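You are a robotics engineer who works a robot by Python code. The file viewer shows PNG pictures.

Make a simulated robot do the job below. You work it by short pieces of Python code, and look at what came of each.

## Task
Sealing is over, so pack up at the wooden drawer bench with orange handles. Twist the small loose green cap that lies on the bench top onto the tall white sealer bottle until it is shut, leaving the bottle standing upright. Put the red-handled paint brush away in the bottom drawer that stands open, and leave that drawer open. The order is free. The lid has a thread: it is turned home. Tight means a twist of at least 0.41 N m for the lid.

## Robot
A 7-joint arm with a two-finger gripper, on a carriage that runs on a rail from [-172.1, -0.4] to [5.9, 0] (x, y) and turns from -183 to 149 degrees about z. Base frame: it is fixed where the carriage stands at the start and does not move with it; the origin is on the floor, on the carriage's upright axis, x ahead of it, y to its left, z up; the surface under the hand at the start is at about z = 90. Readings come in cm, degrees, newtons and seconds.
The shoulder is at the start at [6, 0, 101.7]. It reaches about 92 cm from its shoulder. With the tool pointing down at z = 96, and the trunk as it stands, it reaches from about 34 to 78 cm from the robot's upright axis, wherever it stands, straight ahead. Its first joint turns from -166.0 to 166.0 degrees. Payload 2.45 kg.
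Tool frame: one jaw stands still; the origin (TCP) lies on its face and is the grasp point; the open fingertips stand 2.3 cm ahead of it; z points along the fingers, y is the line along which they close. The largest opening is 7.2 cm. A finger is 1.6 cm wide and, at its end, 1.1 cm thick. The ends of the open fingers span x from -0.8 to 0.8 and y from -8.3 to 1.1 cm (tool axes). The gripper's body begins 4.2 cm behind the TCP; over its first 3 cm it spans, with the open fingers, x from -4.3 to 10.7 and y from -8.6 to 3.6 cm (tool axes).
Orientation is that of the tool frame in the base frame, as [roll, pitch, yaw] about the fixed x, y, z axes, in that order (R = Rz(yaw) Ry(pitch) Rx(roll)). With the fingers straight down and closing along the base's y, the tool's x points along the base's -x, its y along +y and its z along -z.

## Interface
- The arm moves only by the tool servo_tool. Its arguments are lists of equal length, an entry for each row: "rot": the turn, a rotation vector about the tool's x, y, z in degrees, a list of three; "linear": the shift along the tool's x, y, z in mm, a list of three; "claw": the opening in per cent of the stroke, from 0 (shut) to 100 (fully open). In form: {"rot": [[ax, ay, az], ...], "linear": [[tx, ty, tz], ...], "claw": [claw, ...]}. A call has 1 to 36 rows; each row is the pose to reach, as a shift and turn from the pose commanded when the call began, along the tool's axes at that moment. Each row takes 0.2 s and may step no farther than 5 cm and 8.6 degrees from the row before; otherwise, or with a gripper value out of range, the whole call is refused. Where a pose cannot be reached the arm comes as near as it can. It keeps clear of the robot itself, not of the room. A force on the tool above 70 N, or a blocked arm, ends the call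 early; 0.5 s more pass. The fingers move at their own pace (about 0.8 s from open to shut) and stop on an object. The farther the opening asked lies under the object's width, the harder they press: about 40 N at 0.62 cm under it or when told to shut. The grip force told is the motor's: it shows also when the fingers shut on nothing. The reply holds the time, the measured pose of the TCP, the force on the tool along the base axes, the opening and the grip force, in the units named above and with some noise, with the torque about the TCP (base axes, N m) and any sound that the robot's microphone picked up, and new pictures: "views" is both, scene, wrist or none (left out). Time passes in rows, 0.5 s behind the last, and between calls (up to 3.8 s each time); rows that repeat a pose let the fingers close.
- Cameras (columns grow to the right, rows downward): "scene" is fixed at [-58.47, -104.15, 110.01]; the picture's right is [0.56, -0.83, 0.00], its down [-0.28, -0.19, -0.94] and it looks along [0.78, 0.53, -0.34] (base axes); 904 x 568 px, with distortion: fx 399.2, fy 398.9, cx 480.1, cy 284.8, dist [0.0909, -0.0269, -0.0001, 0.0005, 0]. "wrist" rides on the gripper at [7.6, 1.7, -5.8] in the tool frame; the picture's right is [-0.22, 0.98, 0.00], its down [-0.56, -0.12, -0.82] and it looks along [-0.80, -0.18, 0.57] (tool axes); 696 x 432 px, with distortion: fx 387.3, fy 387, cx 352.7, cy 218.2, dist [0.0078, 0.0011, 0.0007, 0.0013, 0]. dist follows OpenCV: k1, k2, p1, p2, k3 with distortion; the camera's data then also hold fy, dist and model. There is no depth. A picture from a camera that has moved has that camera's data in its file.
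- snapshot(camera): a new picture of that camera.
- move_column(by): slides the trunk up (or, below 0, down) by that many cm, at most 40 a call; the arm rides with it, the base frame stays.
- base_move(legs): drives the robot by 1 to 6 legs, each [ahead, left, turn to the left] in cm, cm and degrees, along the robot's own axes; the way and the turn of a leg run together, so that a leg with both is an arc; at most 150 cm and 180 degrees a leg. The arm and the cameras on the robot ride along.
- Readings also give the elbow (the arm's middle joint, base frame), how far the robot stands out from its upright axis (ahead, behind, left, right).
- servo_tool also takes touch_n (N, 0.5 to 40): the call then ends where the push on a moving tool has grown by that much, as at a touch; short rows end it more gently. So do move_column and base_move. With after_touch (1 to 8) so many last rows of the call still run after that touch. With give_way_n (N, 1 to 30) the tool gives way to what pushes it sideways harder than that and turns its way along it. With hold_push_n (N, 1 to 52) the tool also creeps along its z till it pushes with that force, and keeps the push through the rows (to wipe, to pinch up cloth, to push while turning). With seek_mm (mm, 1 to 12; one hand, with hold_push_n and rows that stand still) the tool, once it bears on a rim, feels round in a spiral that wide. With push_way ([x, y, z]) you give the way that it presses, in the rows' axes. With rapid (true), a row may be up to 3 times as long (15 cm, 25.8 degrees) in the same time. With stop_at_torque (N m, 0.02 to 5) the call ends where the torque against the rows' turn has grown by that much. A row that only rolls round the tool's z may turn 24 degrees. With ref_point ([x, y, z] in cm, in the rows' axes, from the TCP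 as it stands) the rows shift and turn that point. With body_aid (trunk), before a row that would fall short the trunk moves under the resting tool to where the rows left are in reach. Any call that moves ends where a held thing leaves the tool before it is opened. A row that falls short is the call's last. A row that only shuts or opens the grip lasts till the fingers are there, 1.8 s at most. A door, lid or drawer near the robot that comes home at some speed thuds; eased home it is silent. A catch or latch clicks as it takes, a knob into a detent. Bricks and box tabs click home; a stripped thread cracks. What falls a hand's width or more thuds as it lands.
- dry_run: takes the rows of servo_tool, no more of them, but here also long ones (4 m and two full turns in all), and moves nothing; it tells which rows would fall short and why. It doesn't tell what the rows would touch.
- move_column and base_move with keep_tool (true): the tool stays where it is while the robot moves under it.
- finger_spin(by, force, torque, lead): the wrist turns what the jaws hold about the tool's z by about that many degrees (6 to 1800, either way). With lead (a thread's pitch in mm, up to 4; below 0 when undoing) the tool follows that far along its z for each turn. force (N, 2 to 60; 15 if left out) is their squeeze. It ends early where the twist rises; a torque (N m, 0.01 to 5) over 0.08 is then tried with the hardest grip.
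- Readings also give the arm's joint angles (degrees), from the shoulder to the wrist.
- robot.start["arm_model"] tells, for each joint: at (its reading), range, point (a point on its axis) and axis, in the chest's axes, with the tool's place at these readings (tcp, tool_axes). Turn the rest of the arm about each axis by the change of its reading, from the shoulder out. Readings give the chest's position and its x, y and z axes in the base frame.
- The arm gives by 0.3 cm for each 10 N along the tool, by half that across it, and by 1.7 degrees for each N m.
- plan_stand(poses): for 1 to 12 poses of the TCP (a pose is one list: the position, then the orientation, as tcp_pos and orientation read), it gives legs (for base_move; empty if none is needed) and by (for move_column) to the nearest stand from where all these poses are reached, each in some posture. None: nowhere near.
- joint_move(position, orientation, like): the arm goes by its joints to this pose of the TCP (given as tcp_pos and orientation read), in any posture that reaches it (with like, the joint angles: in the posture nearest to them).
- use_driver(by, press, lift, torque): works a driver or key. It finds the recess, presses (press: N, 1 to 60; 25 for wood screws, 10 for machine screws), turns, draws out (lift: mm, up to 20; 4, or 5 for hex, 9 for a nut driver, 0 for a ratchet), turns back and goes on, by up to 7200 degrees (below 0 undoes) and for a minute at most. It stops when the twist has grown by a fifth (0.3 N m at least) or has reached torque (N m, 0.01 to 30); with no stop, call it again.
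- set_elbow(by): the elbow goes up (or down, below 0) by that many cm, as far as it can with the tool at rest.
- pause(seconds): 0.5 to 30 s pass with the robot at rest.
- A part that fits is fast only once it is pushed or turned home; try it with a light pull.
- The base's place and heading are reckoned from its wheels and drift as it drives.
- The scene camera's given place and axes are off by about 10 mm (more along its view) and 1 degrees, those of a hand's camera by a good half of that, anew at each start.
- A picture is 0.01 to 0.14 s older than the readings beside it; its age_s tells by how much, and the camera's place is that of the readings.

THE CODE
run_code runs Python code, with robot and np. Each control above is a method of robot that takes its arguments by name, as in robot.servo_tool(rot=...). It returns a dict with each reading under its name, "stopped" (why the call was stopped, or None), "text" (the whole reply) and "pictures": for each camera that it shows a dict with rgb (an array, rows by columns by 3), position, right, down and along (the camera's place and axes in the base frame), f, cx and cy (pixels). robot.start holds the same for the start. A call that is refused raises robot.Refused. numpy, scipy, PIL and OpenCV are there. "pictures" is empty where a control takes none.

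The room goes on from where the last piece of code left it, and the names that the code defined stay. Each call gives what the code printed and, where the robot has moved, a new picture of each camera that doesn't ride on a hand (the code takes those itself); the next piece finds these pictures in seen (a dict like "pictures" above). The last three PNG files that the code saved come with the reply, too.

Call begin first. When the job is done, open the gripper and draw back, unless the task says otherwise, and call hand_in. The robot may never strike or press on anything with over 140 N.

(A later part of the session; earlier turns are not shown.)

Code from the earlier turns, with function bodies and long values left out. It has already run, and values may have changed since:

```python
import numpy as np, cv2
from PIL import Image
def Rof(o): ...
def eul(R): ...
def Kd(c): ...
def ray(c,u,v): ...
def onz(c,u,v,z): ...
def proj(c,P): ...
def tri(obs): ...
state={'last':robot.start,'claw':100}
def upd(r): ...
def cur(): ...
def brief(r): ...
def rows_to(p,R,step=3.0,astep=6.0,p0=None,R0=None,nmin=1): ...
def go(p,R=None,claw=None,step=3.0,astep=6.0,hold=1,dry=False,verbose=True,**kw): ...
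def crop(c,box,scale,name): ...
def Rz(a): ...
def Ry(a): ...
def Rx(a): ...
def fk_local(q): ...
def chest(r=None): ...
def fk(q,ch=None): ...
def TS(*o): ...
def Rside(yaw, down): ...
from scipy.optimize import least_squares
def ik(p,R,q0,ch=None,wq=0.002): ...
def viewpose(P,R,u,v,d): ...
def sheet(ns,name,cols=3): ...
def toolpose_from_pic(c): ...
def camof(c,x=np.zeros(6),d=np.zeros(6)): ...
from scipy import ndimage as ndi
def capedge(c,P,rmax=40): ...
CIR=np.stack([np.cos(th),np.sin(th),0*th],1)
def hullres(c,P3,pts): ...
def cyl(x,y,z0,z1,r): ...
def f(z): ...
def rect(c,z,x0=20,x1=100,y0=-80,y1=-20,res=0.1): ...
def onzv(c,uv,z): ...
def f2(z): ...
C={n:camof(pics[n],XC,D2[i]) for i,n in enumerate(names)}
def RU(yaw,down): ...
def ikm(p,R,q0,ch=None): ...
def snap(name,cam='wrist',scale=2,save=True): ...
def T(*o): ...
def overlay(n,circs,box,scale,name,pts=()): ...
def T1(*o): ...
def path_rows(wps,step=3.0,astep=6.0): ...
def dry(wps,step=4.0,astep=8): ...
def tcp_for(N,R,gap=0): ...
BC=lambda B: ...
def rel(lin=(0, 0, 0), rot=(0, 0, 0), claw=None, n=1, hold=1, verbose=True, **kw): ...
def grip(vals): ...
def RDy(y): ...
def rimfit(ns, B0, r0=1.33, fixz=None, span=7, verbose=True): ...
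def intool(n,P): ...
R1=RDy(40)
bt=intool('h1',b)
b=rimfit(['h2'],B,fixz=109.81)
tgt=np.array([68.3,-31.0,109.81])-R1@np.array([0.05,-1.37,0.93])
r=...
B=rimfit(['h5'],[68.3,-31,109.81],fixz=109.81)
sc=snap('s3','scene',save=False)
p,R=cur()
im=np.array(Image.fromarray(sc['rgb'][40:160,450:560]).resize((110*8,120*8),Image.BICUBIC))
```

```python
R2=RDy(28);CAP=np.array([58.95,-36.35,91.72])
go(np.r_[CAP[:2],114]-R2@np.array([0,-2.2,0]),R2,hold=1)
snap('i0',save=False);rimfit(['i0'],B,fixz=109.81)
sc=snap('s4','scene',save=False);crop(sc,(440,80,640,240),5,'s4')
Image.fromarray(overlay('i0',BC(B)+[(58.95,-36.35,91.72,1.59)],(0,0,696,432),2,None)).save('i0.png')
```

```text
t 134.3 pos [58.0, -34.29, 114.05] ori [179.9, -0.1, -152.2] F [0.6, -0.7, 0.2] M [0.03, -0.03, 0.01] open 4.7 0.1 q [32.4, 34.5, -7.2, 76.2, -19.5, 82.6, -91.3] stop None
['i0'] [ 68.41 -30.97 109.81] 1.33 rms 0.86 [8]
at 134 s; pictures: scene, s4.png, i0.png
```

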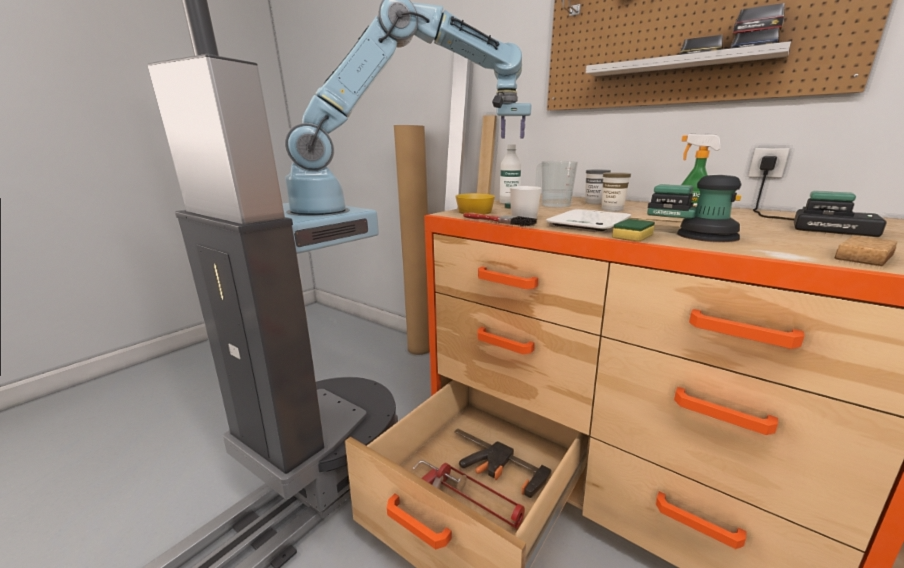

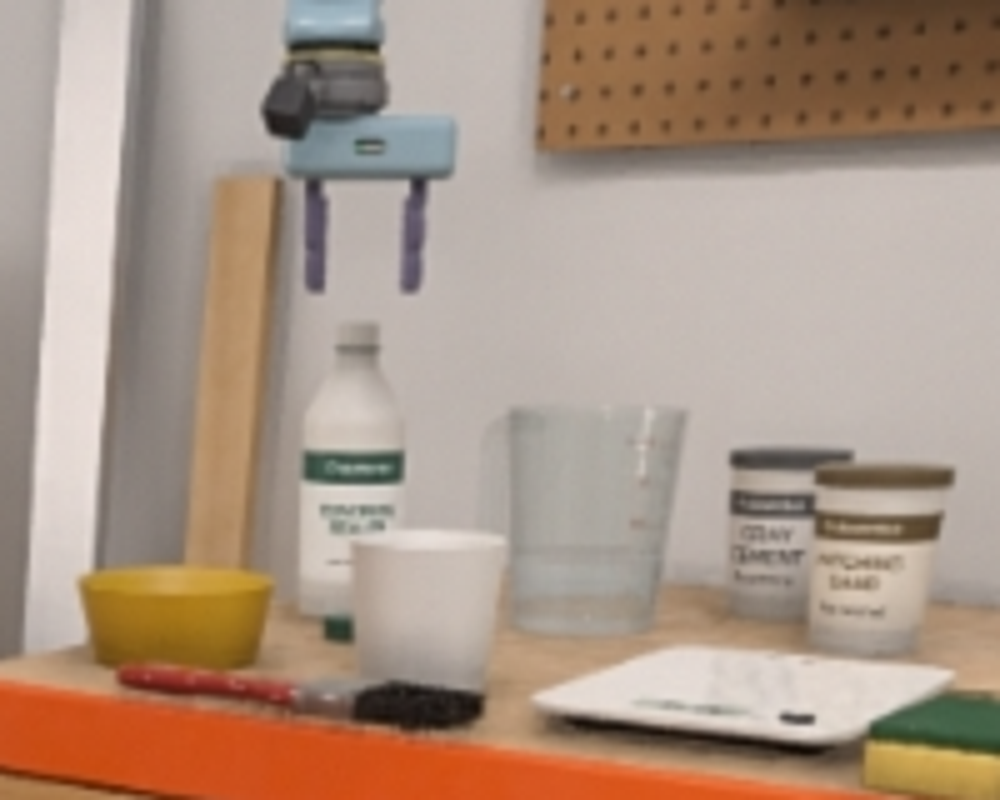

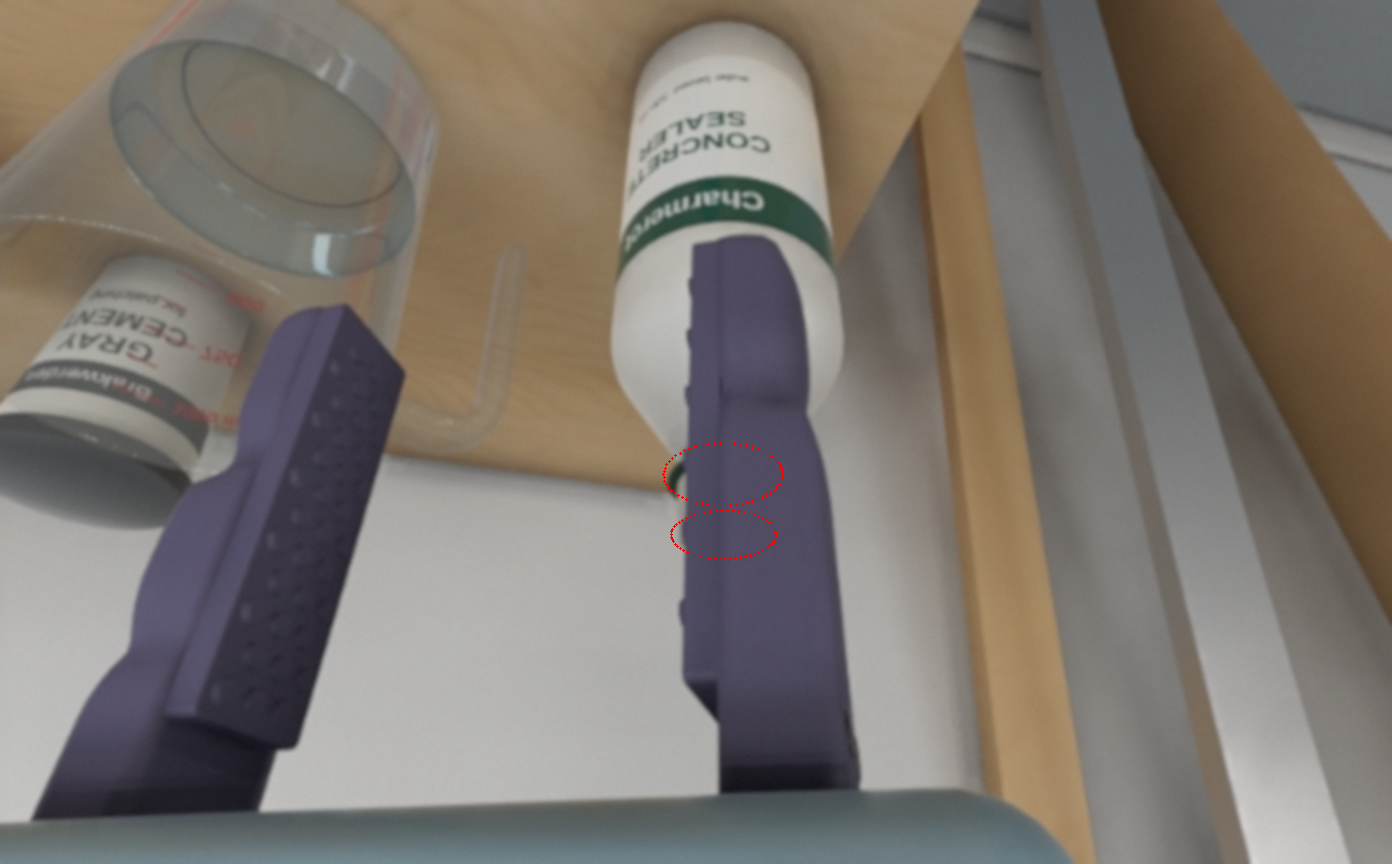

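```python
def capedge(c,P,rad=1.59):
    P=np.array(P,float);im=c['rgb'].astype(float)
    uv=proj(c,cyl(P[0],P[1],P[2]-1.57,P[2],rad));ce=uv.mean(0);R0=np.linalg.norm(uv-ce,axis=1).max()
    g=(im[...,1]-im[...,0])/(im[...,1]+im[...,0]+10)
    m=(g>0.08)&(im[...,1]>im[...,2]-3);lab,n=ndi.label(ndi.binary_opening(m));l=lab[int(ce[1]),int(ce[0])]
    assert l>0
    M=ndi.binary_fill_holes(lab==l)
    pur=ndi.binary_dilation(((im[...,2]-im[...,1])>5),iterations=4)
    cy,cx=ndi.center_of_mass(M);gg=im[...,1]-im[...,0]*0.9;pts=[]
    for a in np.radians(np.arange(0,360,6)):
        rr=np.arange(5,R0*1.5,0.25);x=cx+rr*np.cos(a);y=cy+rr*np.sin(a)
        pr=ndi.map_coordinates(gg,[y,x],order=1); mm=ndi.map_coordinates(M.astype(float),[y,x],order=1)
        i=np.argmax(mm<0.5); lo=max(i-14,0);hi=min(i+14,len(rr)-1)
        if y[hi]<2 or x[hi]<2 or pur[int(y[i]),int(x[i])]: continue
        h=(pr[lo]+pr[hi])/2; j=lo+np.argmax(pr[lo:hi+1]<h)
        if j==lo: continue
        t=(pr[j-1]-h)/(pr[j-1]-pr[j]+1e-9); r_=rr[j-1]+0.25*t
        pts.append((cx+r_*np.cos(a),cy+r_*np.sin(a)))
    return np.array(pts)
def capfit(n,P,free_z=False):
    E=capedge(C[n],P)
    f=lambda z:np.r_[hullres(C[n],cyl(z[0],z[1],z[2]-z[4],z[2],z[3]),E),(z[2]-P[2])*(0.1 if free_z else 300),(z[3]-1.59)*(300 if free_z else 3),(z[4]-1.57)*3]
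    s_=least_squares(f,np.r_[P,1.59,1.57],loss='soft_l1');print(n,s_.x,'rms',round(np.std(s_.fun),2),len(E),'tool',intool(n,s_.x[:3]));return s_.x
CC=lambda x:[(x[0],x[1],x[2],x[3]),(x[0],x[1],x[2]-x[4],x[3])]
r=go(np.r_[CAP[:2],96.5]-R2@np.array([0,-2.2,0]),R2,step=0.8,hold=2,touch_n=4)
snap('i1',save=False);x=capfit('i1',CAP)
overlay('i1',CC(x),(0,0,696,432),2,'i1')
```

```text
t 141.9 pos [57.91, -34.46, 96.44] ori [179.9, -0.1, -151.8] F [-0.7, -0.9, 0.4] M [-0.01, 0.06, 0.03] open 4.7 0.0 q [33.6, 45.7, -5.0, 88.1, -9.5, 54.3, -83.0] stop None
i1 [ 58.89 -36.32  91.72   1.62   1.5 ] rms 2.88 60 tool [ 0.01 -2.09  4.75]
at 142 s; pictures: scene, i1.png
```

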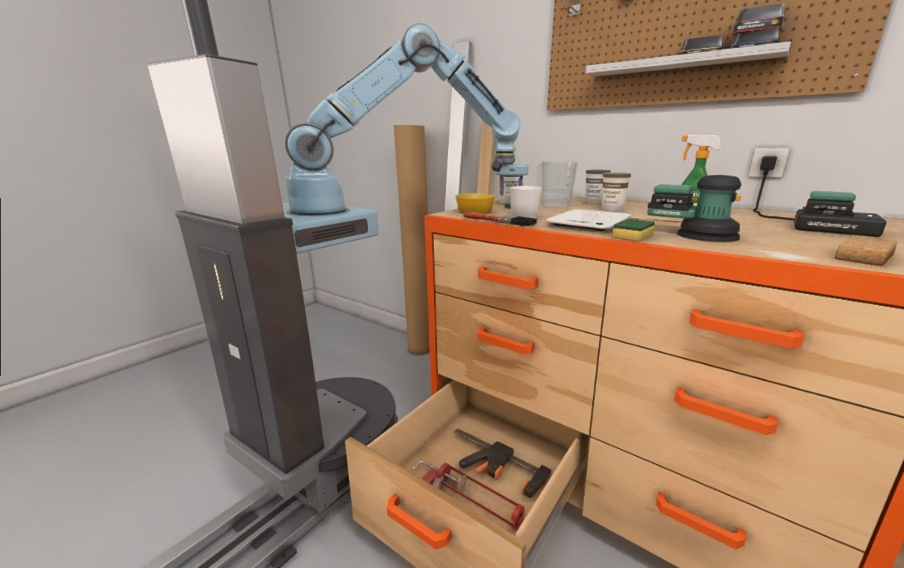

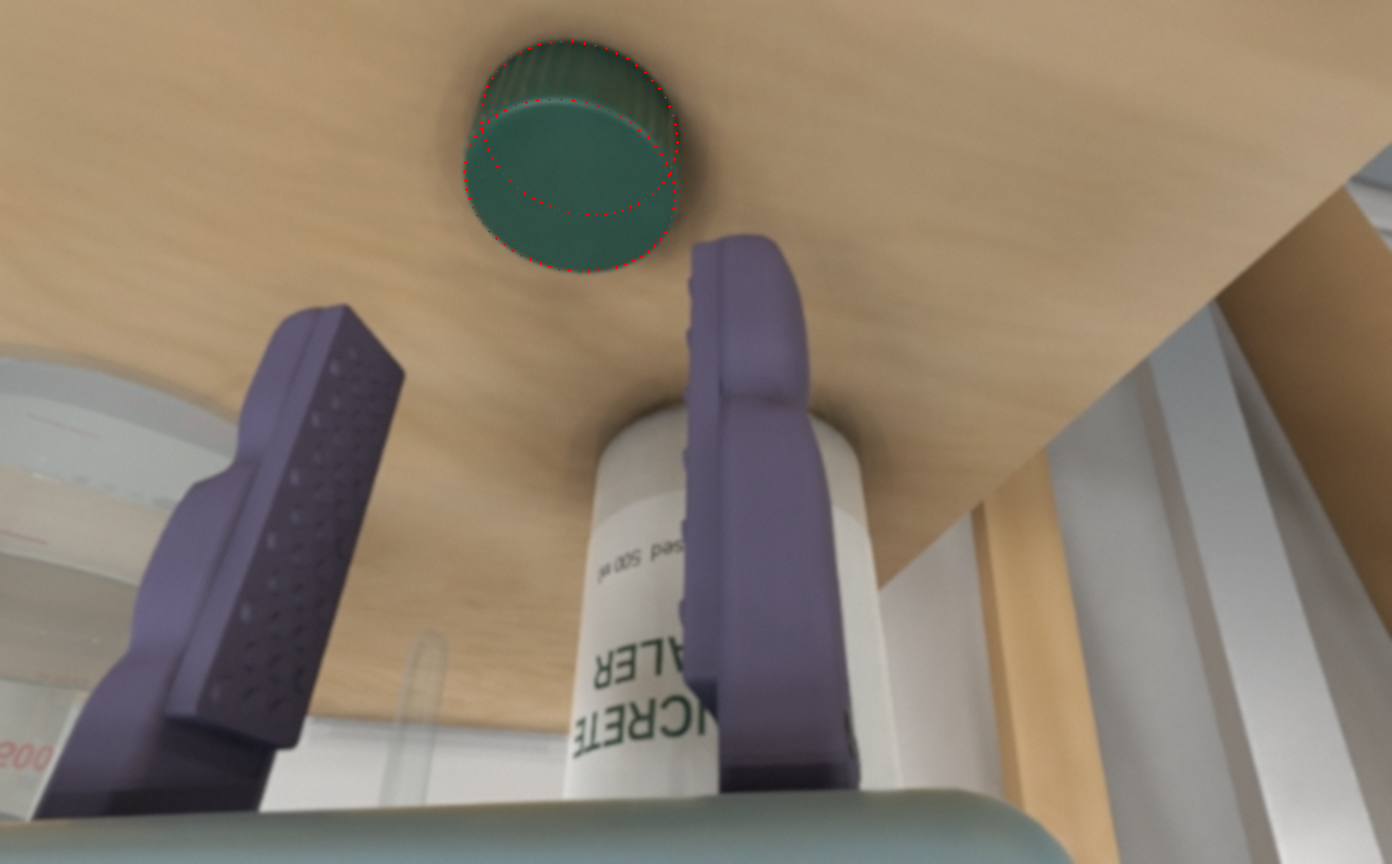

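```python
r=rel((0,0,3.3),n=7,touch_n=4)
r=rel((0,0,1.2),n=15,touch_n=3)
r=upd(robot.pause(seconds=1));brief(r)
snap('i2',save=False);x=capfit('i2',CAP)
overlay('i2',CC(x),(150,60,450,300),4,'i2')
```

```text
t 143.8 pos [57.83, -34.58, 93.2] ori [179.9, -0.1, -151.8] F [-0.4, -0.4, -0.5] M [-0.02, 0.04, 0.0] open 4.7 0.1 q [33.2, 48.8, -5.7, 88.8, -6.9, 50.0, -82.9] stop None
t 147.0 pos [57.93, -34.55, 92.26] ori [179.9, -0.1, -151.8] F [-1.1, 0.4, 0.6] M [-0.04, -0.01, 0.01] open 4.7 0.0 q [33.2, 49.6, -5.6, 88.8, -6.6, 48.9, -82.5] stop stopped in row 14: the force on the tool changed by as much as was asked; the commanded pose now lies on the row's line, as far along as the tool got
t 148.0 pos [57.94, -34.55, 92.26] ori [179.9, -0.1, -151.8] F [0.8, -0.2, 0.2] M [-0.02, -0.01, -0.03] open 4.7 0.0 q [33.2, 49.6, -5.6, 88.8, -6.6, 48.9, -82.5] stop None
i2 [ 58.88 -36.43  91.72   1.58   1.58] rms 4.11 60 tool [ 0.07 -2.12  0.6 ]
at 148 s; pictures: scene, i2.png
```

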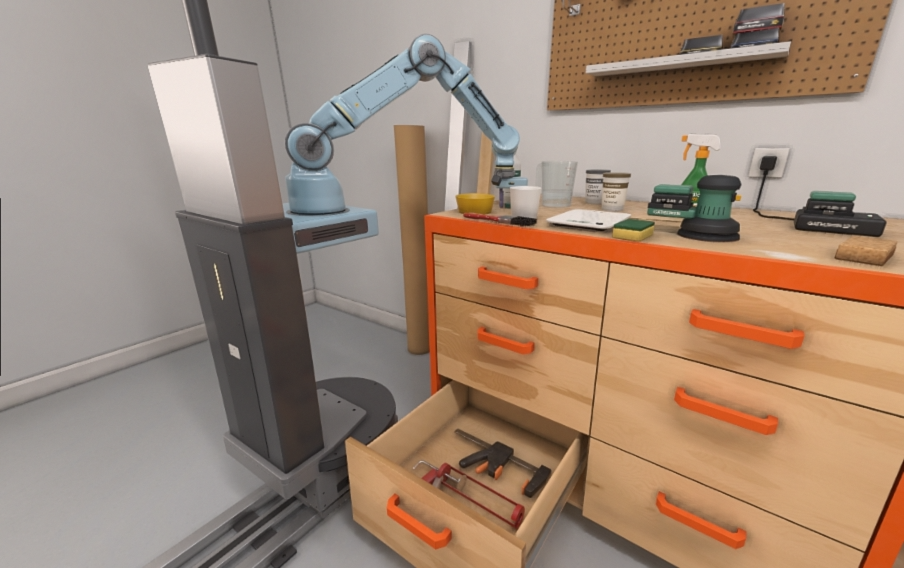

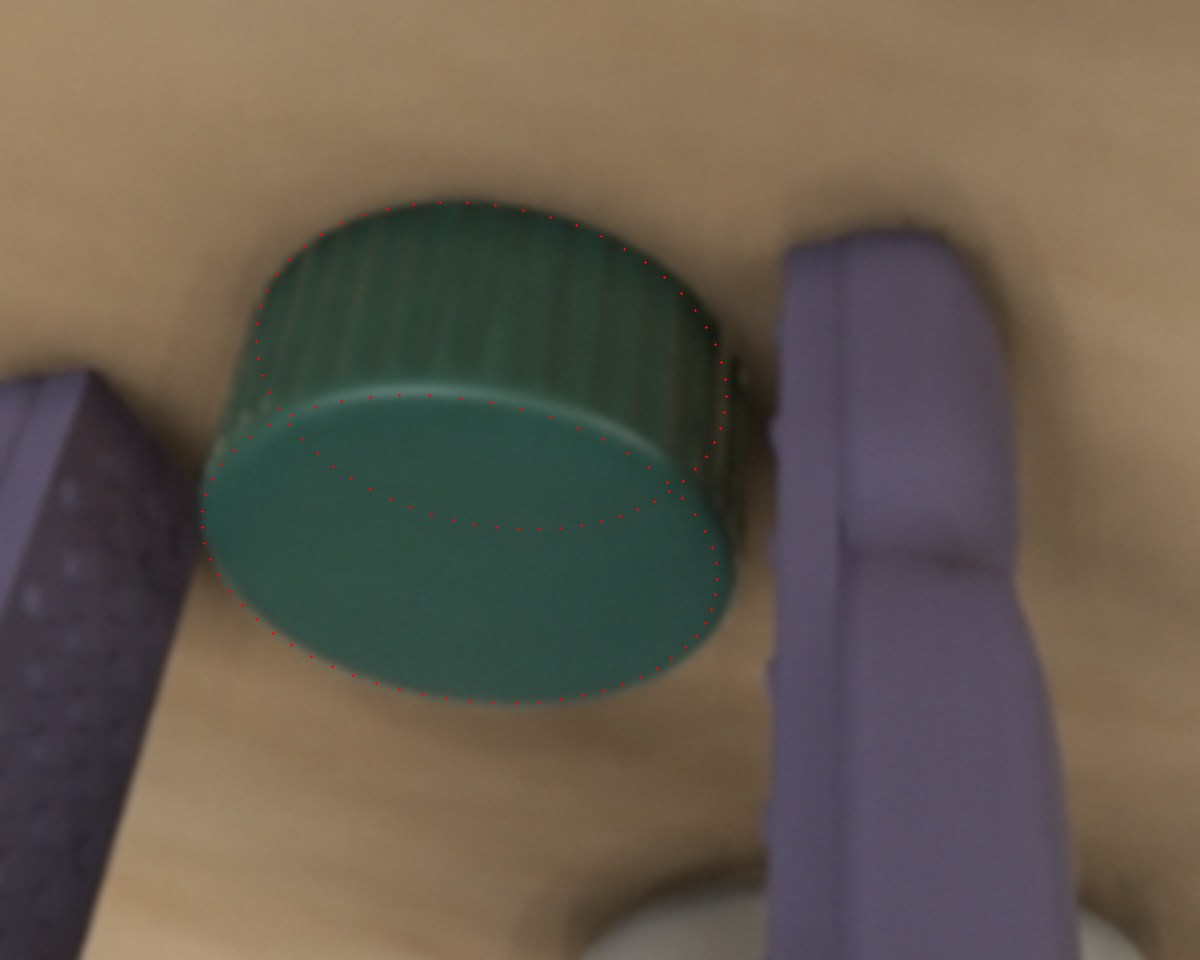

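```python
rel((0.03,-0.35,-0.22),n=3,claw=55)
grip([50,47,45,43,40,35,20,0,0,0])
snap('i3',save=False)
PCAP,RCAP=cur()
r=rel((0,0,-3),n=6,hold=1,touch_n=4)
snap('i4',save=False)
Image.fromarray(np.hstack([overlay(n,[],(200,70,400,260),4,None) for n in ('i3','i4')])).save('i3.png')
```

```text
t 149.0 pos [58.14, -34.79, 92.67] ori [179.9, -0.1, -151.8] F [-0.2, -0.4, 0.8] M [-0.04, 0.01, -0.02] open 3.95 0.2 q [33.4, 49.7, -5.6, 88.1, -6.9, 49.7, -82.8] stop None
t 151.6 pos [58.14, -34.8, 92.68] ori [179.9, -0.1, -151.8] F [-0.5, -0.1, -1.0] M [0.01, 0.02, -0.01] open 3.26 39.1 q [33.4, 49.7, -5.6, 88.1, -6.9, 49.7, -82.8] stop None
t 153.2 pos [57.9, -34.77, 95.54] ori [179.9, -0.1, -151.8] F [0.4, -0.1, -0.9] M [0.02, -0.02, -0.02] open 3.26 39.3 q [33.3, 46.9, -5.8, 87.7, -8.3, 53.4, -83.6] stop None
at 153 s; pictures: scene, i3.png
```

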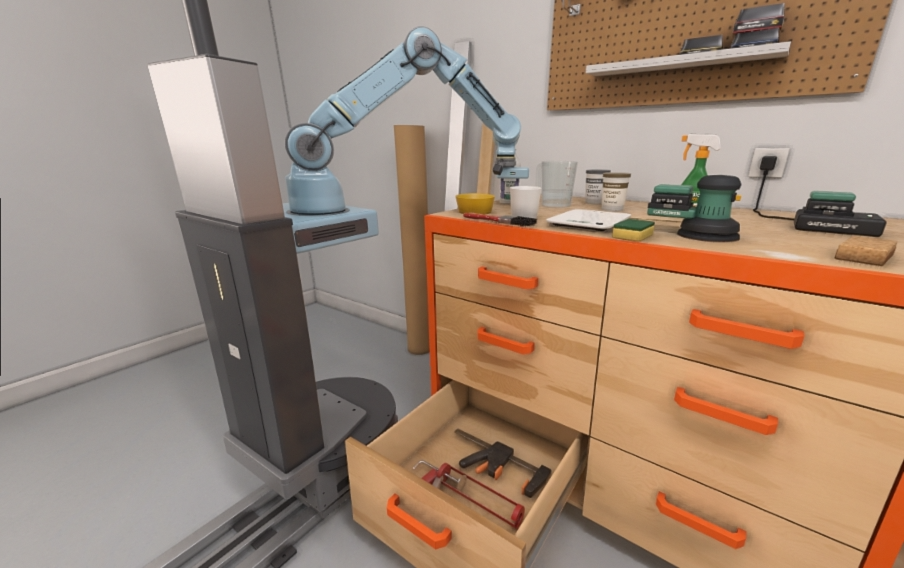

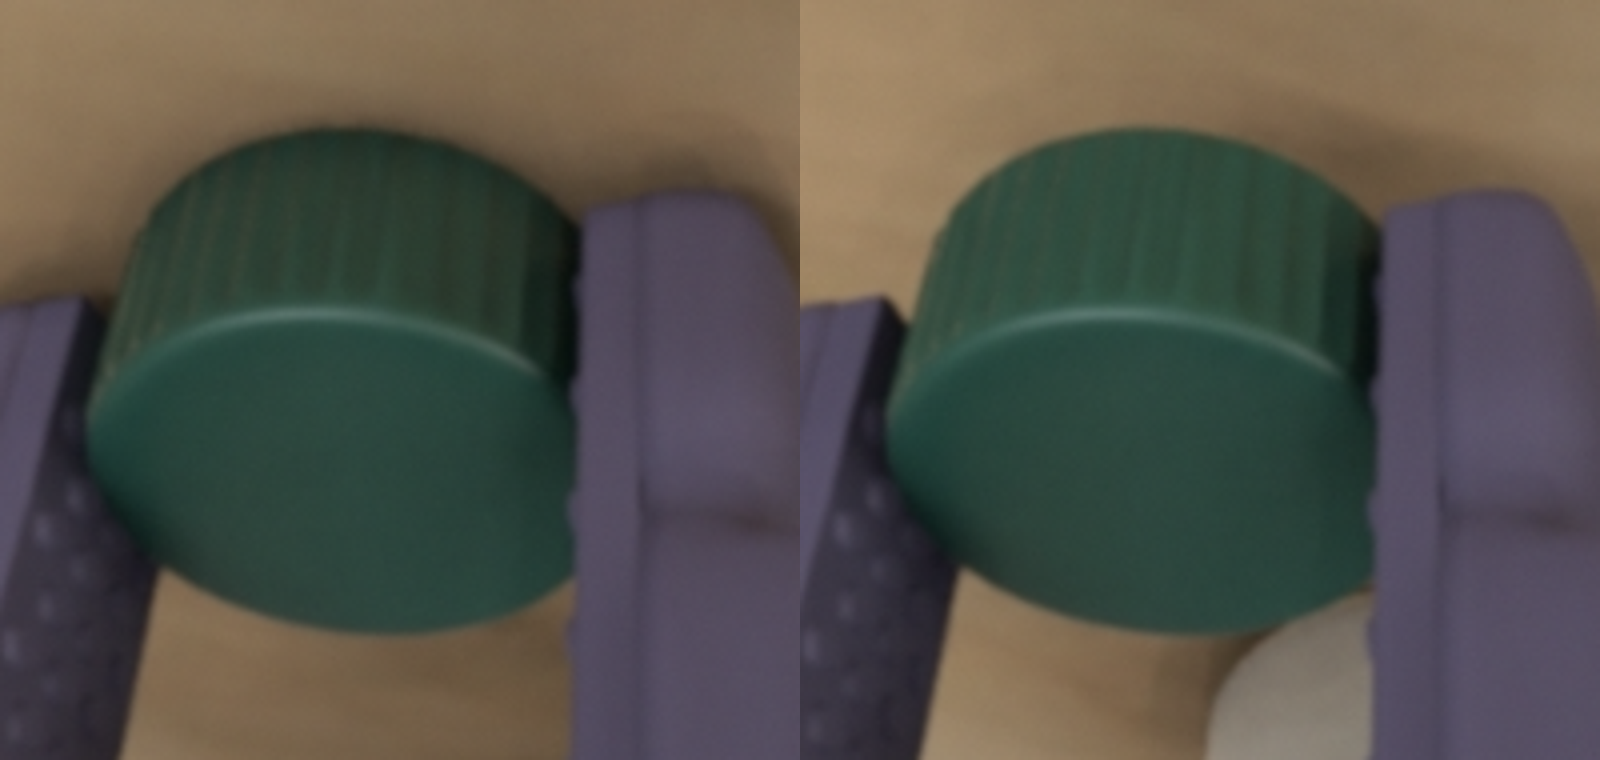

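```python
p,R=cur()
r=go([p[0]-0.5,p[1]-0.3,116.5],R2,step=0.9,touch_n=4); assert not r['stopped']
R3=RDy(95)
CT=np.array([0.03,-1.63,2.55])  # cap's lower face centre in the tool frame (first guess)
r=go(B+[0,0,2.2]-R3@CT,R3,hold=2)
snap('j0',save=False);b=rimfit(['j0'],B,fixz=109.81);print(intool('j0',b))
c=C['j0'];P=c['pt']+c['Rt']@(CT-[0,0,1.57]);x=capfit('j0',P)
overlay('j0',BC(b)+CC(x),(170,0,450,260),4,'j0')
```

```text
t 162.0 pos [57.49, -35.19, 116.54] ori [179.9, -0.1, -151.7] F [-0.4, -0.5, -0.9] M [0.01, 0.0, -0.01] open 3.26 39.3 q [33.5, 33.7, -6.9, 73.2, -21.6, 87.3, -94.1] stop None
t 164.9 pos [66.61, -31.08, 114.57] ori [-179.5, 0.3, -85.2] F [-0.8, 0.3, 0.5] M [0.03, 0.01, -0.01] open 3.26 39.0 q [33.6, 43.3, 8.6, 58.8, -33.4, 93.1, -148.8] stop None
['j0'] [ 68.29 -30.97 109.81] 1.35 rms 0.54 [26]
[ 0.18 -1.64  4.77]
j0 [ 68.27 -30.63 113.6    1.64   1.61] rms 0.65 36 tool [-0.18 -1.68  0.98]
at 165 s; pictures: scene, j0.png
```

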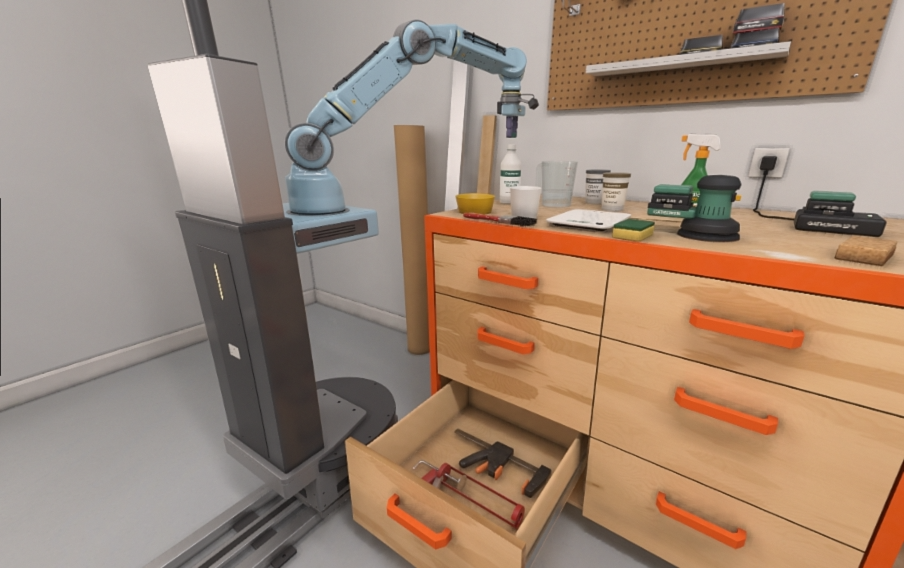

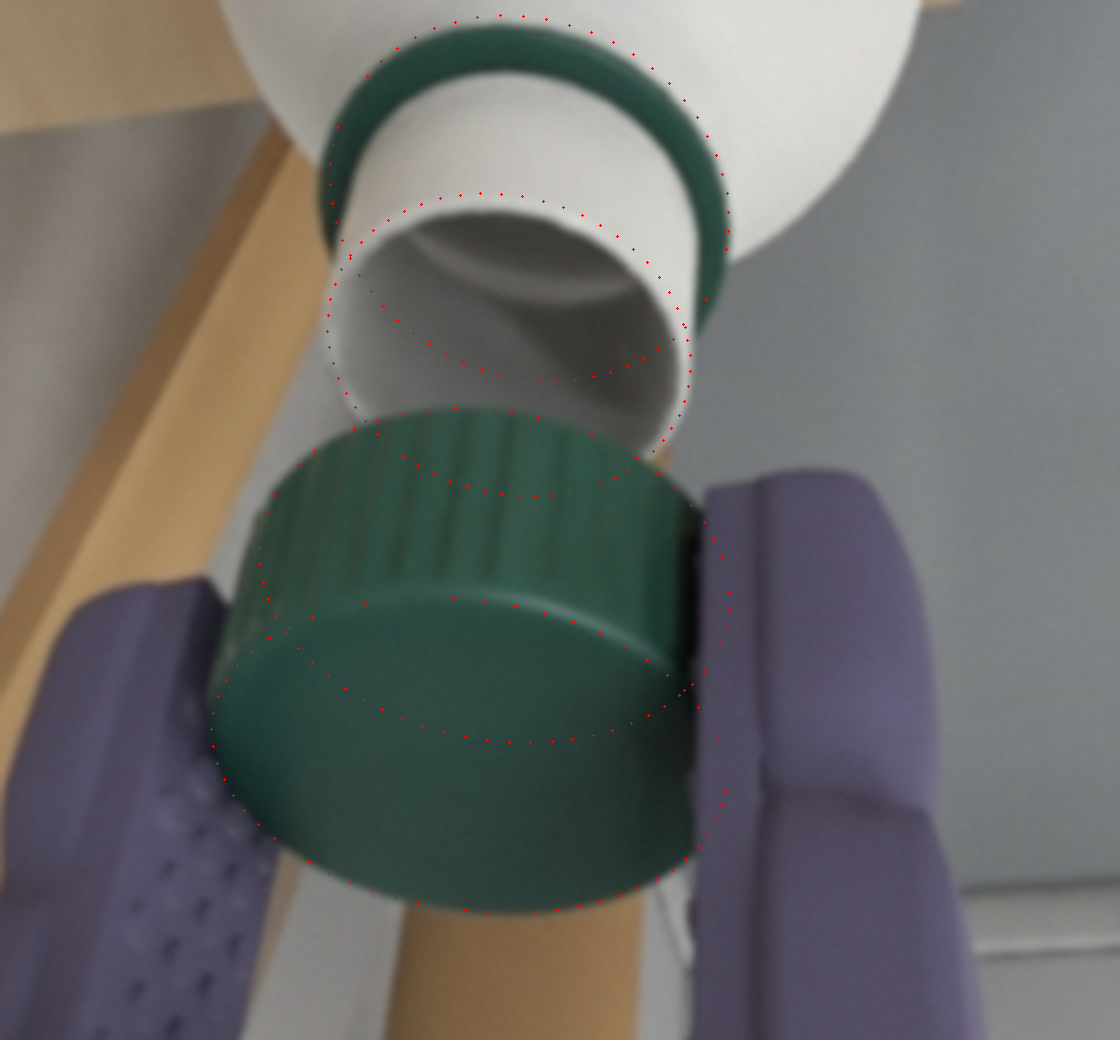

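```python
CT=np.array([-0.01,-1.65,2.43])
B=np.array([68.32,-30.94,109.81])
def tilt(R): return np.degrees(R[:2,2])
q=state['last']['joint angles'];print('fk tilt',tilt(fk(q)[1]),'meas',tilt(cur()[1]),'pic',tilt(C['j0']['Rt']))
c=C['j0']
rot,lin=rows_to(B+[0,0,1.2]-R3@CT,R3,p0=c['pt'],R0=c['Rt'],nmin=3)
r=upd(robot.servo_tool(rot=rot+rot[-1:]*2,linear=lin+lin[-1:]*2,claw=[0]*5));brief(r)
snap('j1',save=False);b=rimfit(['j1'],B,fixz=109.81);print(intool('j1',b),tilt(C['j1']['Rt']))
c=C['j1'];P=c['pt']+c['Rt']@(CT-[0,0,1.6]);x=capfit('j1',P)
overlay('j1',BC(b)+CC(x),(170,0,450,260),4,'j1')
sc=snap('s5','scene',save=False);crop(sc,(485,110,540,170),14,'s5')
```

```text
fk tilt [0.54 0.22] meas [0.47 0.34] pic [0.48 0.33]
t 166.0 pos [66.6, -31.13, 113.56] ori [179.7, -0.1, -85.2] F [0.0, 0.9, -0.2] M [-0.01, -0.01, 0.03] open 3.26 39.1 q [33.2, 44.1, 8.3, 59.1, -33.8, 92.3, -148.2] stop None
['j1'] [ 68.24 -30.92 109.81] 1.36 rms 1.02 [21]
[-0.06 -1.6   3.69] [-0.33 -0.16]
j1 [ 68.23 -30.98 112.67   1.6    1.57] rms 0.7 36 tool [ 0.02 -1.57  0.83]
at 166 s; pictures: scene, j1.png, s5.png
```

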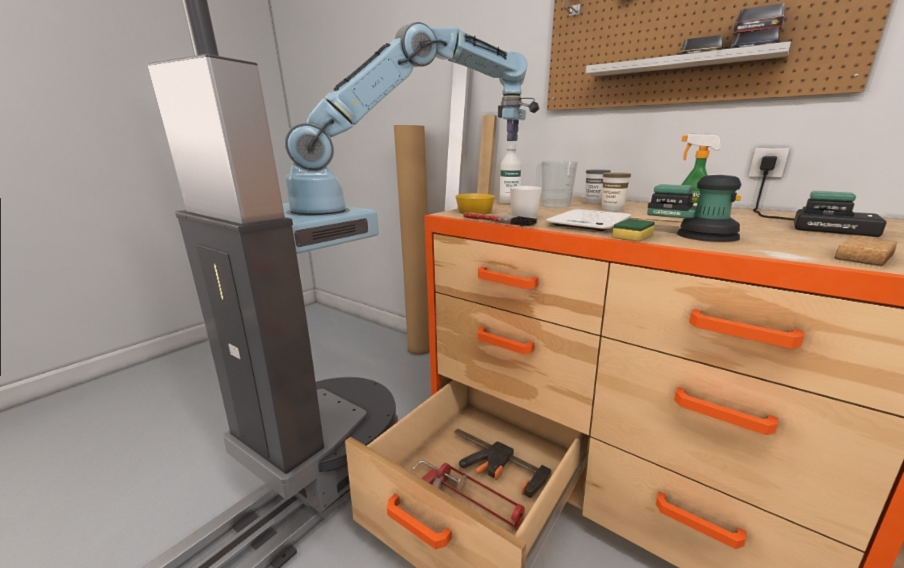

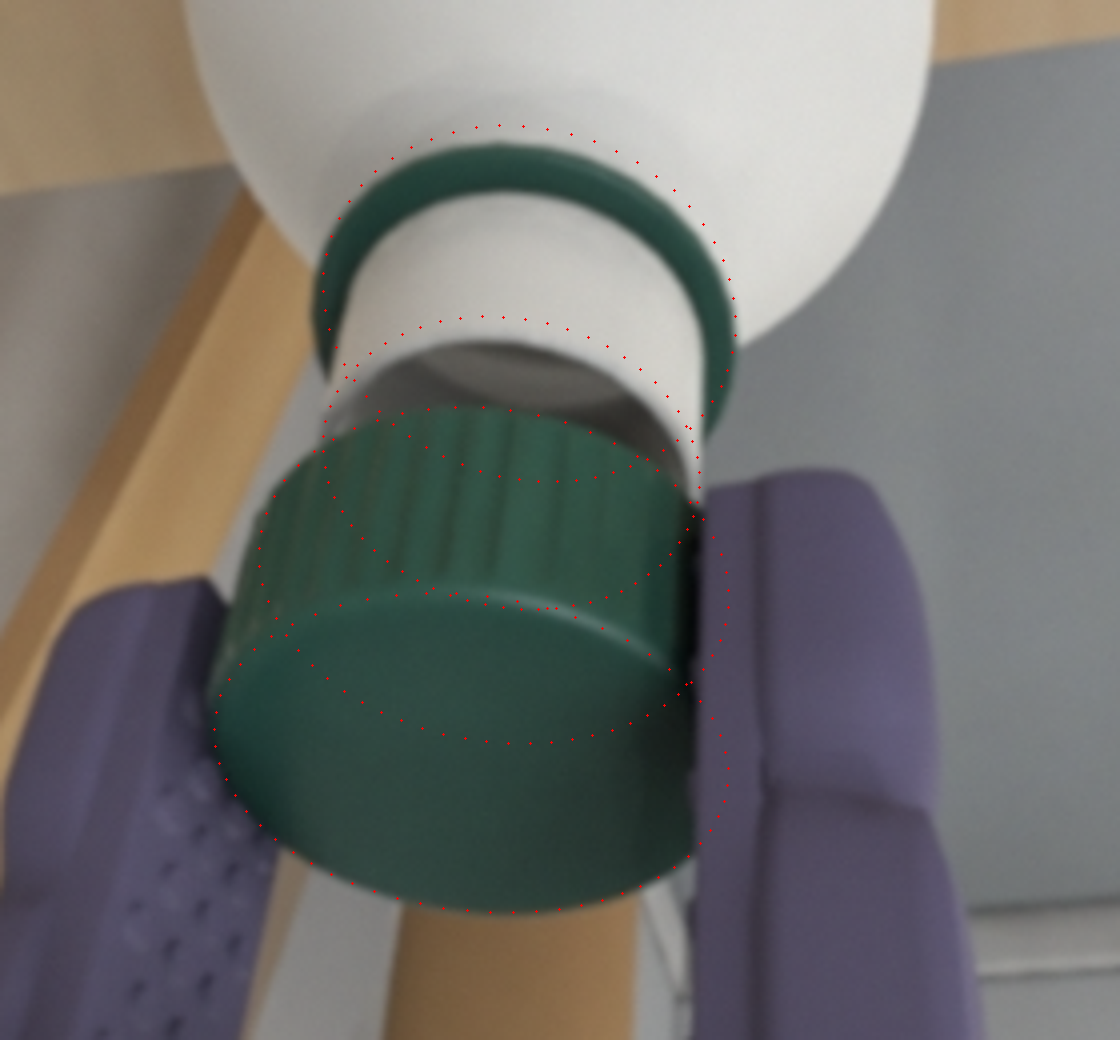

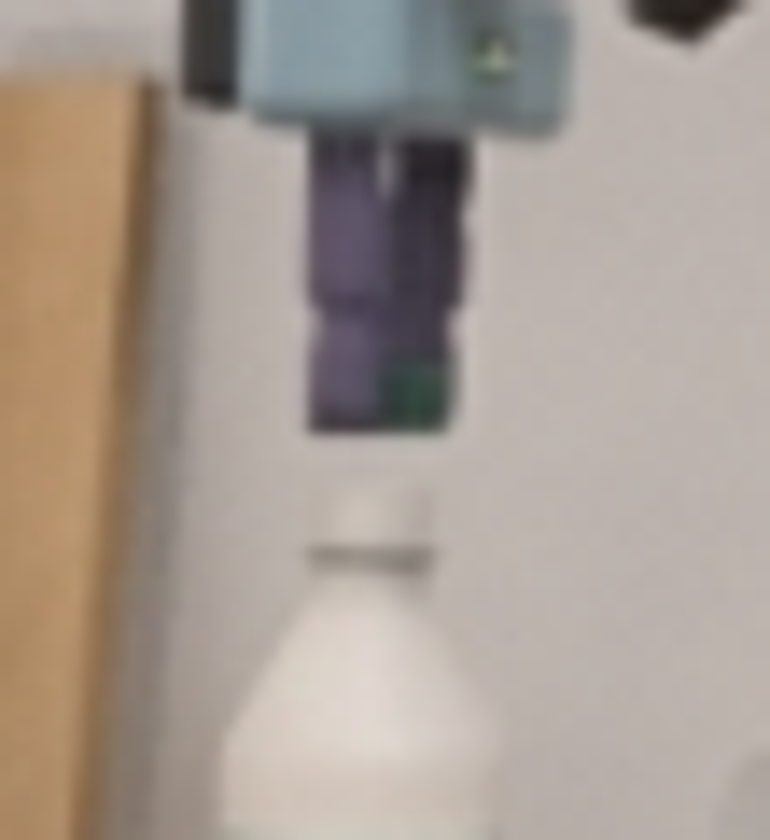

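```python
r=rel((-0.1,-0.02,0.8),n=4)
snap('j2',save=False)
r=rel((0,0,2.0),n=25,touch_n=4)
r=upd(robot.pause(seconds=1));brief(r);print(r['text'])
snap('j3',save=False)
Image.fromarray(np.hstack([overlay(n,[],(190,0,430,260),3,None) for n in ('j2','j3')])).save('j3.png')
```

```text
t 167.2 pos [66.69, -31.07, 112.66] ori [179.7, -0.1, -85.2] F [0.0, -0.3, 0.6] M [0.03, 0.03, 0.03] open 3.26 38.9 q [33.3, 44.3, 8.4, 60.3, -33.2, 90.6, -147.3] stop None
t 169.2 pos [66.7, -31.07, 112.33] ori [179.7, -0.1, -85.2] F [0.3, 0.6, 0.4] M [-0.04, 0.02, 0.01] open 3.26 39.2 q [33.3, 44.3, 8.4, 60.7, -33.0, 90.0, -147.0] stop stopped in row 7: the force on the tool changed by as much as was asked; the commanded pose now lies on the row's line, as far along as the tool got
t 170.2 pos [66.7, -31.07, 112.33] ori [179.7, -0.2, -85.2] F [0.2, 0.2, 0.5] M [0.01, -0.02, 0.01] open 3.26 39.2 q [33.3, 44.4, 8.4, 60.7, -33.0, 90.0, -147.0] stop None
time: 170.2
tcp_pos: [66.7, -31.07, 112.33]
orientation: [179.7, -0.2, -85.2]
ft_force: [0.2, 0.2, 0.5]
mean force: [0.0, 0.15, 0.62]
moment: [0.01, -0.02, 0.01]
opening: 3.26
grip_force: 39.2
joint angles: [33.3, 44.4, 8.4, 60.7, -33.0, 90.0, -147.0]
elbow: [37.91, -16.46, 134.78]
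trunk travel left (down, up): [-57.0, 2.0]
robot x, y, heading: [5.54, 0.07, 0.1]
stands out: [69.1, 198.8, 21.9, 41.9]
chest position: [5.57, -0.0, 108.65]
chest axes: [[1.0, 0.0, 0.0], [0.0, 1.0, 0.0], [0.0, 0.0, 1.0]]
at 170 s; pictures: scene, j3.png
```

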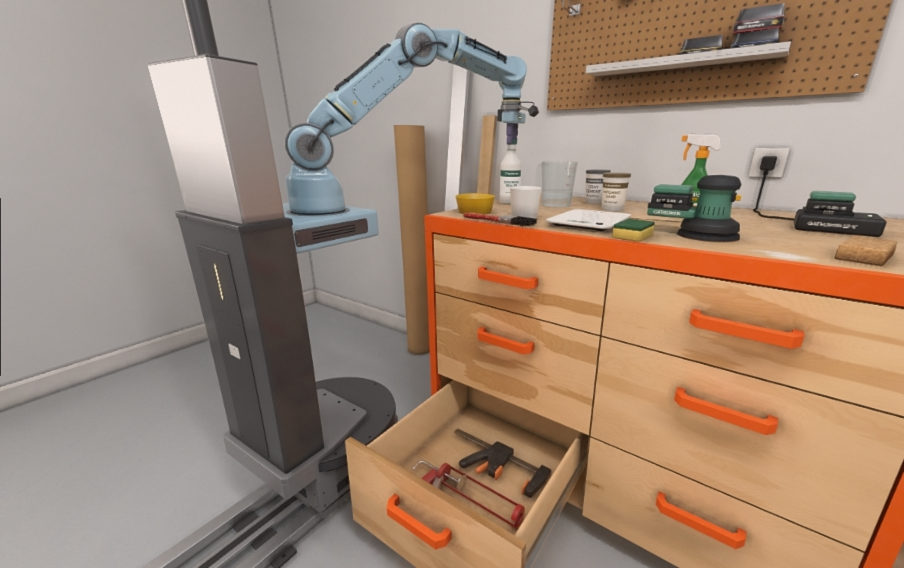

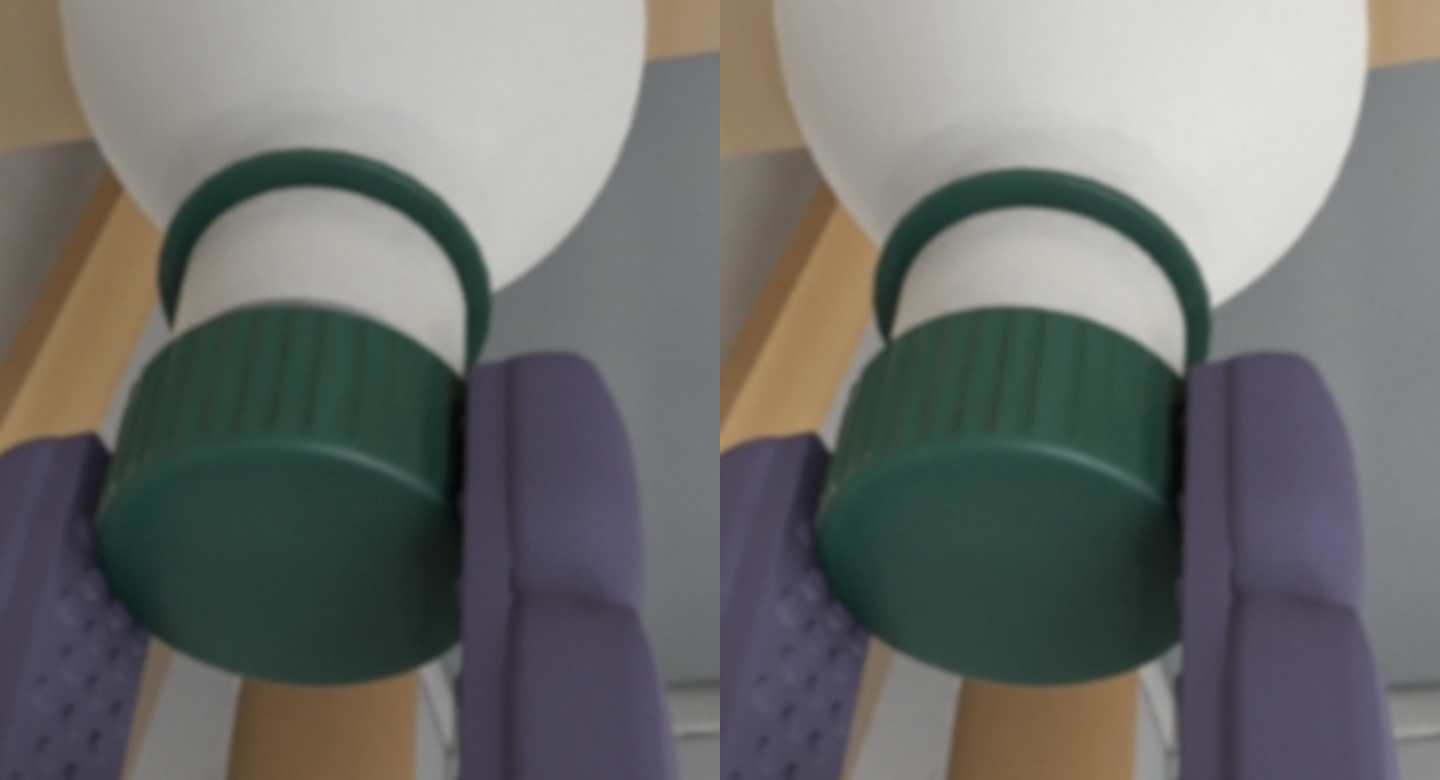

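```python
def edgepts(c,P3,chan,sign,sp=5,thr=8):
    # P3: open polyline in 3D; find strongest signed step along outward normal
    g=chan(c['rgb'].astype(float));uv=proj(c,P3);ce=proj(c,P3.mean(0))[0];pts=[]
    pur=ndi.binary_dilation((c['rgb'][...,2].astype(int)-c['rgb'][...,1])>12,iterations=2)
    for k in range(1,len(uv)-1):
        q=uv[k];t=uv[k+1]-uv[k-1];nn=np.array([t[1],-t[0]]);nn/=np.linalg.norm(nn)
        if nn@(q-ce)<0: nn=-nn
        ss=np.arange(-sp,sp+.01,0.1);xy=q+ss[:,None]*nn
        if xy.min()<3: continue
        pr=lambda d:sum(ndi.map_coordinates(g,[xy[:,1]+d*nn[1]+e*nn[0],xy[:,0]+d*nn[0]-e*nn[1]],order=3,prefilter=False) for e in (-1,0,1))/3
        sc_=sign*(pr(1)-pr(-1));j=np.argmax(sc_)
        if sc_[j]>thr and 0<j<len(ss)-1 and not pur[int(xy[j,1]),int(xy[j,0])]: pts.append(xy[j])
    return np.array(pts)
def arc(c,P,r,half=75,n=41):
    d=c['position']-P;a0=np.arctan2(d[1],d[0]);a=a0+np.radians(np.linspace(-half,half,n))
    return np.array(P)+r*np.stack([np.cos(a),np.sin(a),0*a],1)
red=lambda im:im[...,0]
G=dict(rn=1.39,zn=1.55,ro=1.64,zo=1.75,ri=1.27)
def ringpts(n,b):
    c=C[n]
    e1=edgepts(c,arc(c,b-[0,0,G['zn']],G['rn'],70),red,-1,sp=6,thr=20)
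    e2=edgepts(c,arc(c,b-[0,0,G['zo']],G['ro'],95),red,1,sp=6,thr=20)
    return e1,e2
ns=['h0','h5','j0','g1','g3','h3'];E={};b0={}
for n in ns:
    b0[n]=rimfit([n],{'h0':[61.4,-28.39,109.81],'g1':[61.4,-28.39,109.81],'g3':[61.33,-28.4,109.81],'h5':[68.36,-30.91,109.81],'j0':[68.29,-30.97,109.81],'h3':C['h3']['pt']+C['h3']['Rt']@[.07,-1.37,.93]}[n],fixz=109.81 if n!='h3' else C['h3']['pt'][2]-0.93,verbose=False)
    e3=edgepts(C[n],arc(C[n],b0[n],G['ri'],170 if n not in('j0',) else 80,61),red,1,sp=4,thr=10)
    E[n]=ringpts(n,b0[n])+(e3,);print(n,[len(e) for e in E[n]])
def f(z):
    g=dict(zip(G,z[:5]));out=[]
    for i,n in enumerate(ns):
        b=np.r_[z[5+2*i:7+2*i],b0[n][2]];c=C[n]
        out+=[hullres(c,CIR*g['rn']+b-[0,0,g['zn']],E[n][0]),hullres(c,CIR*g['ro']+b-[0,0,g['zo']],E[n][1]),hullres(c,CIR*g['ri']+b,E[n][2])]
    return np.concatenate(out)
s_=least_squares(f,np.r_[list(G.values()),np.concatenate([b0[n][:2] for n in ns])],loss='soft_l1',f_scale=.5)
G=dict(zip(G,s_.x[:5]));print(G,np.median(abs(s_.fun)))
for i,n in enumerate(ns): b=np.r_[s_.x[5+2*i:7+2*i],b0[n][2]];print(n,b,intool(n,b))
def ringfit(n,b,freez=False):
    b=np.array(b,float);c=C[n]
    for it in range(2):
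        e1,e2=ringpts(n,b)
        f=lambda z:np.r_[hullres(c,CIR*G['rn']+z-[0,0,G['zn']],e1),hullres(c,CIR*G['ro']+z-[0,0,G['zo']],e2),(z[2]-b[2])*(0.01 if freez else 1000)]
        s_=least_squares(f,b,loss='soft_l1',f_scale=.5);b=s_.x
    print(n,'neck',b,'tool',intool(n,b),round(np.median(abs(s_.fun)),2),len(e1),len(e2));return b
for n in ('j0','j1','j2','j3'): ringfit(n,B);ringfit(n,B,True)
```

```text
h0 [39, 39, 59]
h5 [39, 39, 59]
j0 [39, 31, 59]
g1 [39, 38, 59]
g3 [39, 39, 59]
h3 [33, 31, 47]
{'rn': np.float64(1.4082696983066232), 'zn': np.float64(1.5664209593008245), 'ro': np.float64(1.6844659027258861), 'zo': np.float64(1.724471246771939), 'ri': np.float64(1.279957857972884)} 0.15735423763064205
h0 [ 61.41 -28.38 109.81] [ 0.02 -2.07  4.06]
h5 [ 68.38 -30.9  109.81] [ 0.1  -2.07  3.95]
j0 [ 68.32 -30.95 109.81] [ 0.16 -1.67  4.77]
g1 [ 61.4  -28.41 109.81] [-0.53 -9.9   6.05]
g3 [ 61.33 -28.38 109.81] [-5.33  3.92  6.08]
h3 [ 61.48 -28.43 111.27] [ 0.1  -1.39  0.92]
j0 neck [ 68.32 -30.95 109.81] tool [ 0.15 -1.67  4.77] 0.09 39 31
j0 neck [ 68.32 -30.95 109.82] tool [ 0.16 -1.67  4.76] 0.08 39 31
j1 neck [ 68.29 -30.83 109.81] tool [-0.14 -1.66  3.69] 0.11 39 39
j1 neck [ 68.28 -30.85 109.86] tool [-0.12 -1.65  3.64] 0.1 39 39
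j2 neck [ 68.34 -30.9  109.81] tool [-0.01 -1.63  2.79] 0.1 39 39
j2 neck [ 68.34 -30.89 109.79] tool [-0.03 -1.63  2.81] 0.1 39 39
j3 neck [ 68.32 -30.91 109.81] tool [-0.01 -1.62  2.47] 0.1 39 39
j3 neck [ 68.33 -30.89 109.78] tool [-0.03 -1.63  2.51] 0.1 39 39
at 170 s; pictures: none, as the robot has not moved
```

```python
import re
def meanF(r):
    m=re.search(r'mean force: (\[.*?\])',r['text']); return m.group(1) if m else None
for i in range(3):
    r=rel((0,0,0.1),hold=3);print(meanF(r))
    snap('j4',save=False);b=ringfit('j4',B,True)
overlay('j4',[],(190,0,430,260),4,'j4')
```

```text
t 171.0 pos [66.7, -31.07, 112.32] ori [179.8, -0.2, -85.2] F [0.9, -0.6, 2.2] M [-0.06, -0.05, -0.02] open 3.26 39.1 q [33.4, 44.3, 8.5, 60.8, -33.0, 89.8, -146.9] stop None
[-0.09, -0.11, 1.93]
j4 neck [ 68.33 -30.89 109.77] tool [-0.03 -1.63  2.5 ] 0.1 39 39
t 171.9 pos [66.82, -31.18, 112.07] ori [180.0, -0.4, -85.2] F [-0.1, 0.0, -0.3] M [0.0, 0.03, -0.01] open 3.26 39.1 q [33.4, 44.3, 8.5, 61.2, -32.8, 89.2, -146.6] stop None
[0.11, -0.54, 0.29]
j4 neck [ 68.34 -30.97 109.84] tool [-0.05 -1.64  2.28] 0.09 39 38
t 172.8 pos [66.87, -31.0, 112.0] ori [180.0, -0.4, -85.2] F [-0.8, 0.1, -0.3] M [-0.05, 0.03, -0.02] open 3.26 39.5 q [33.3, 44.4, 8.5, 61.2, -32.8, 89.1, -146.5] stop None
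[0.17, -0.31, 0.12]
j4 neck [ 68.45 -30.79 109.87] tool [-0.05 -1.59  2.17] 0.12 39 37
at 173 s; pictures: scene, j4.png
```

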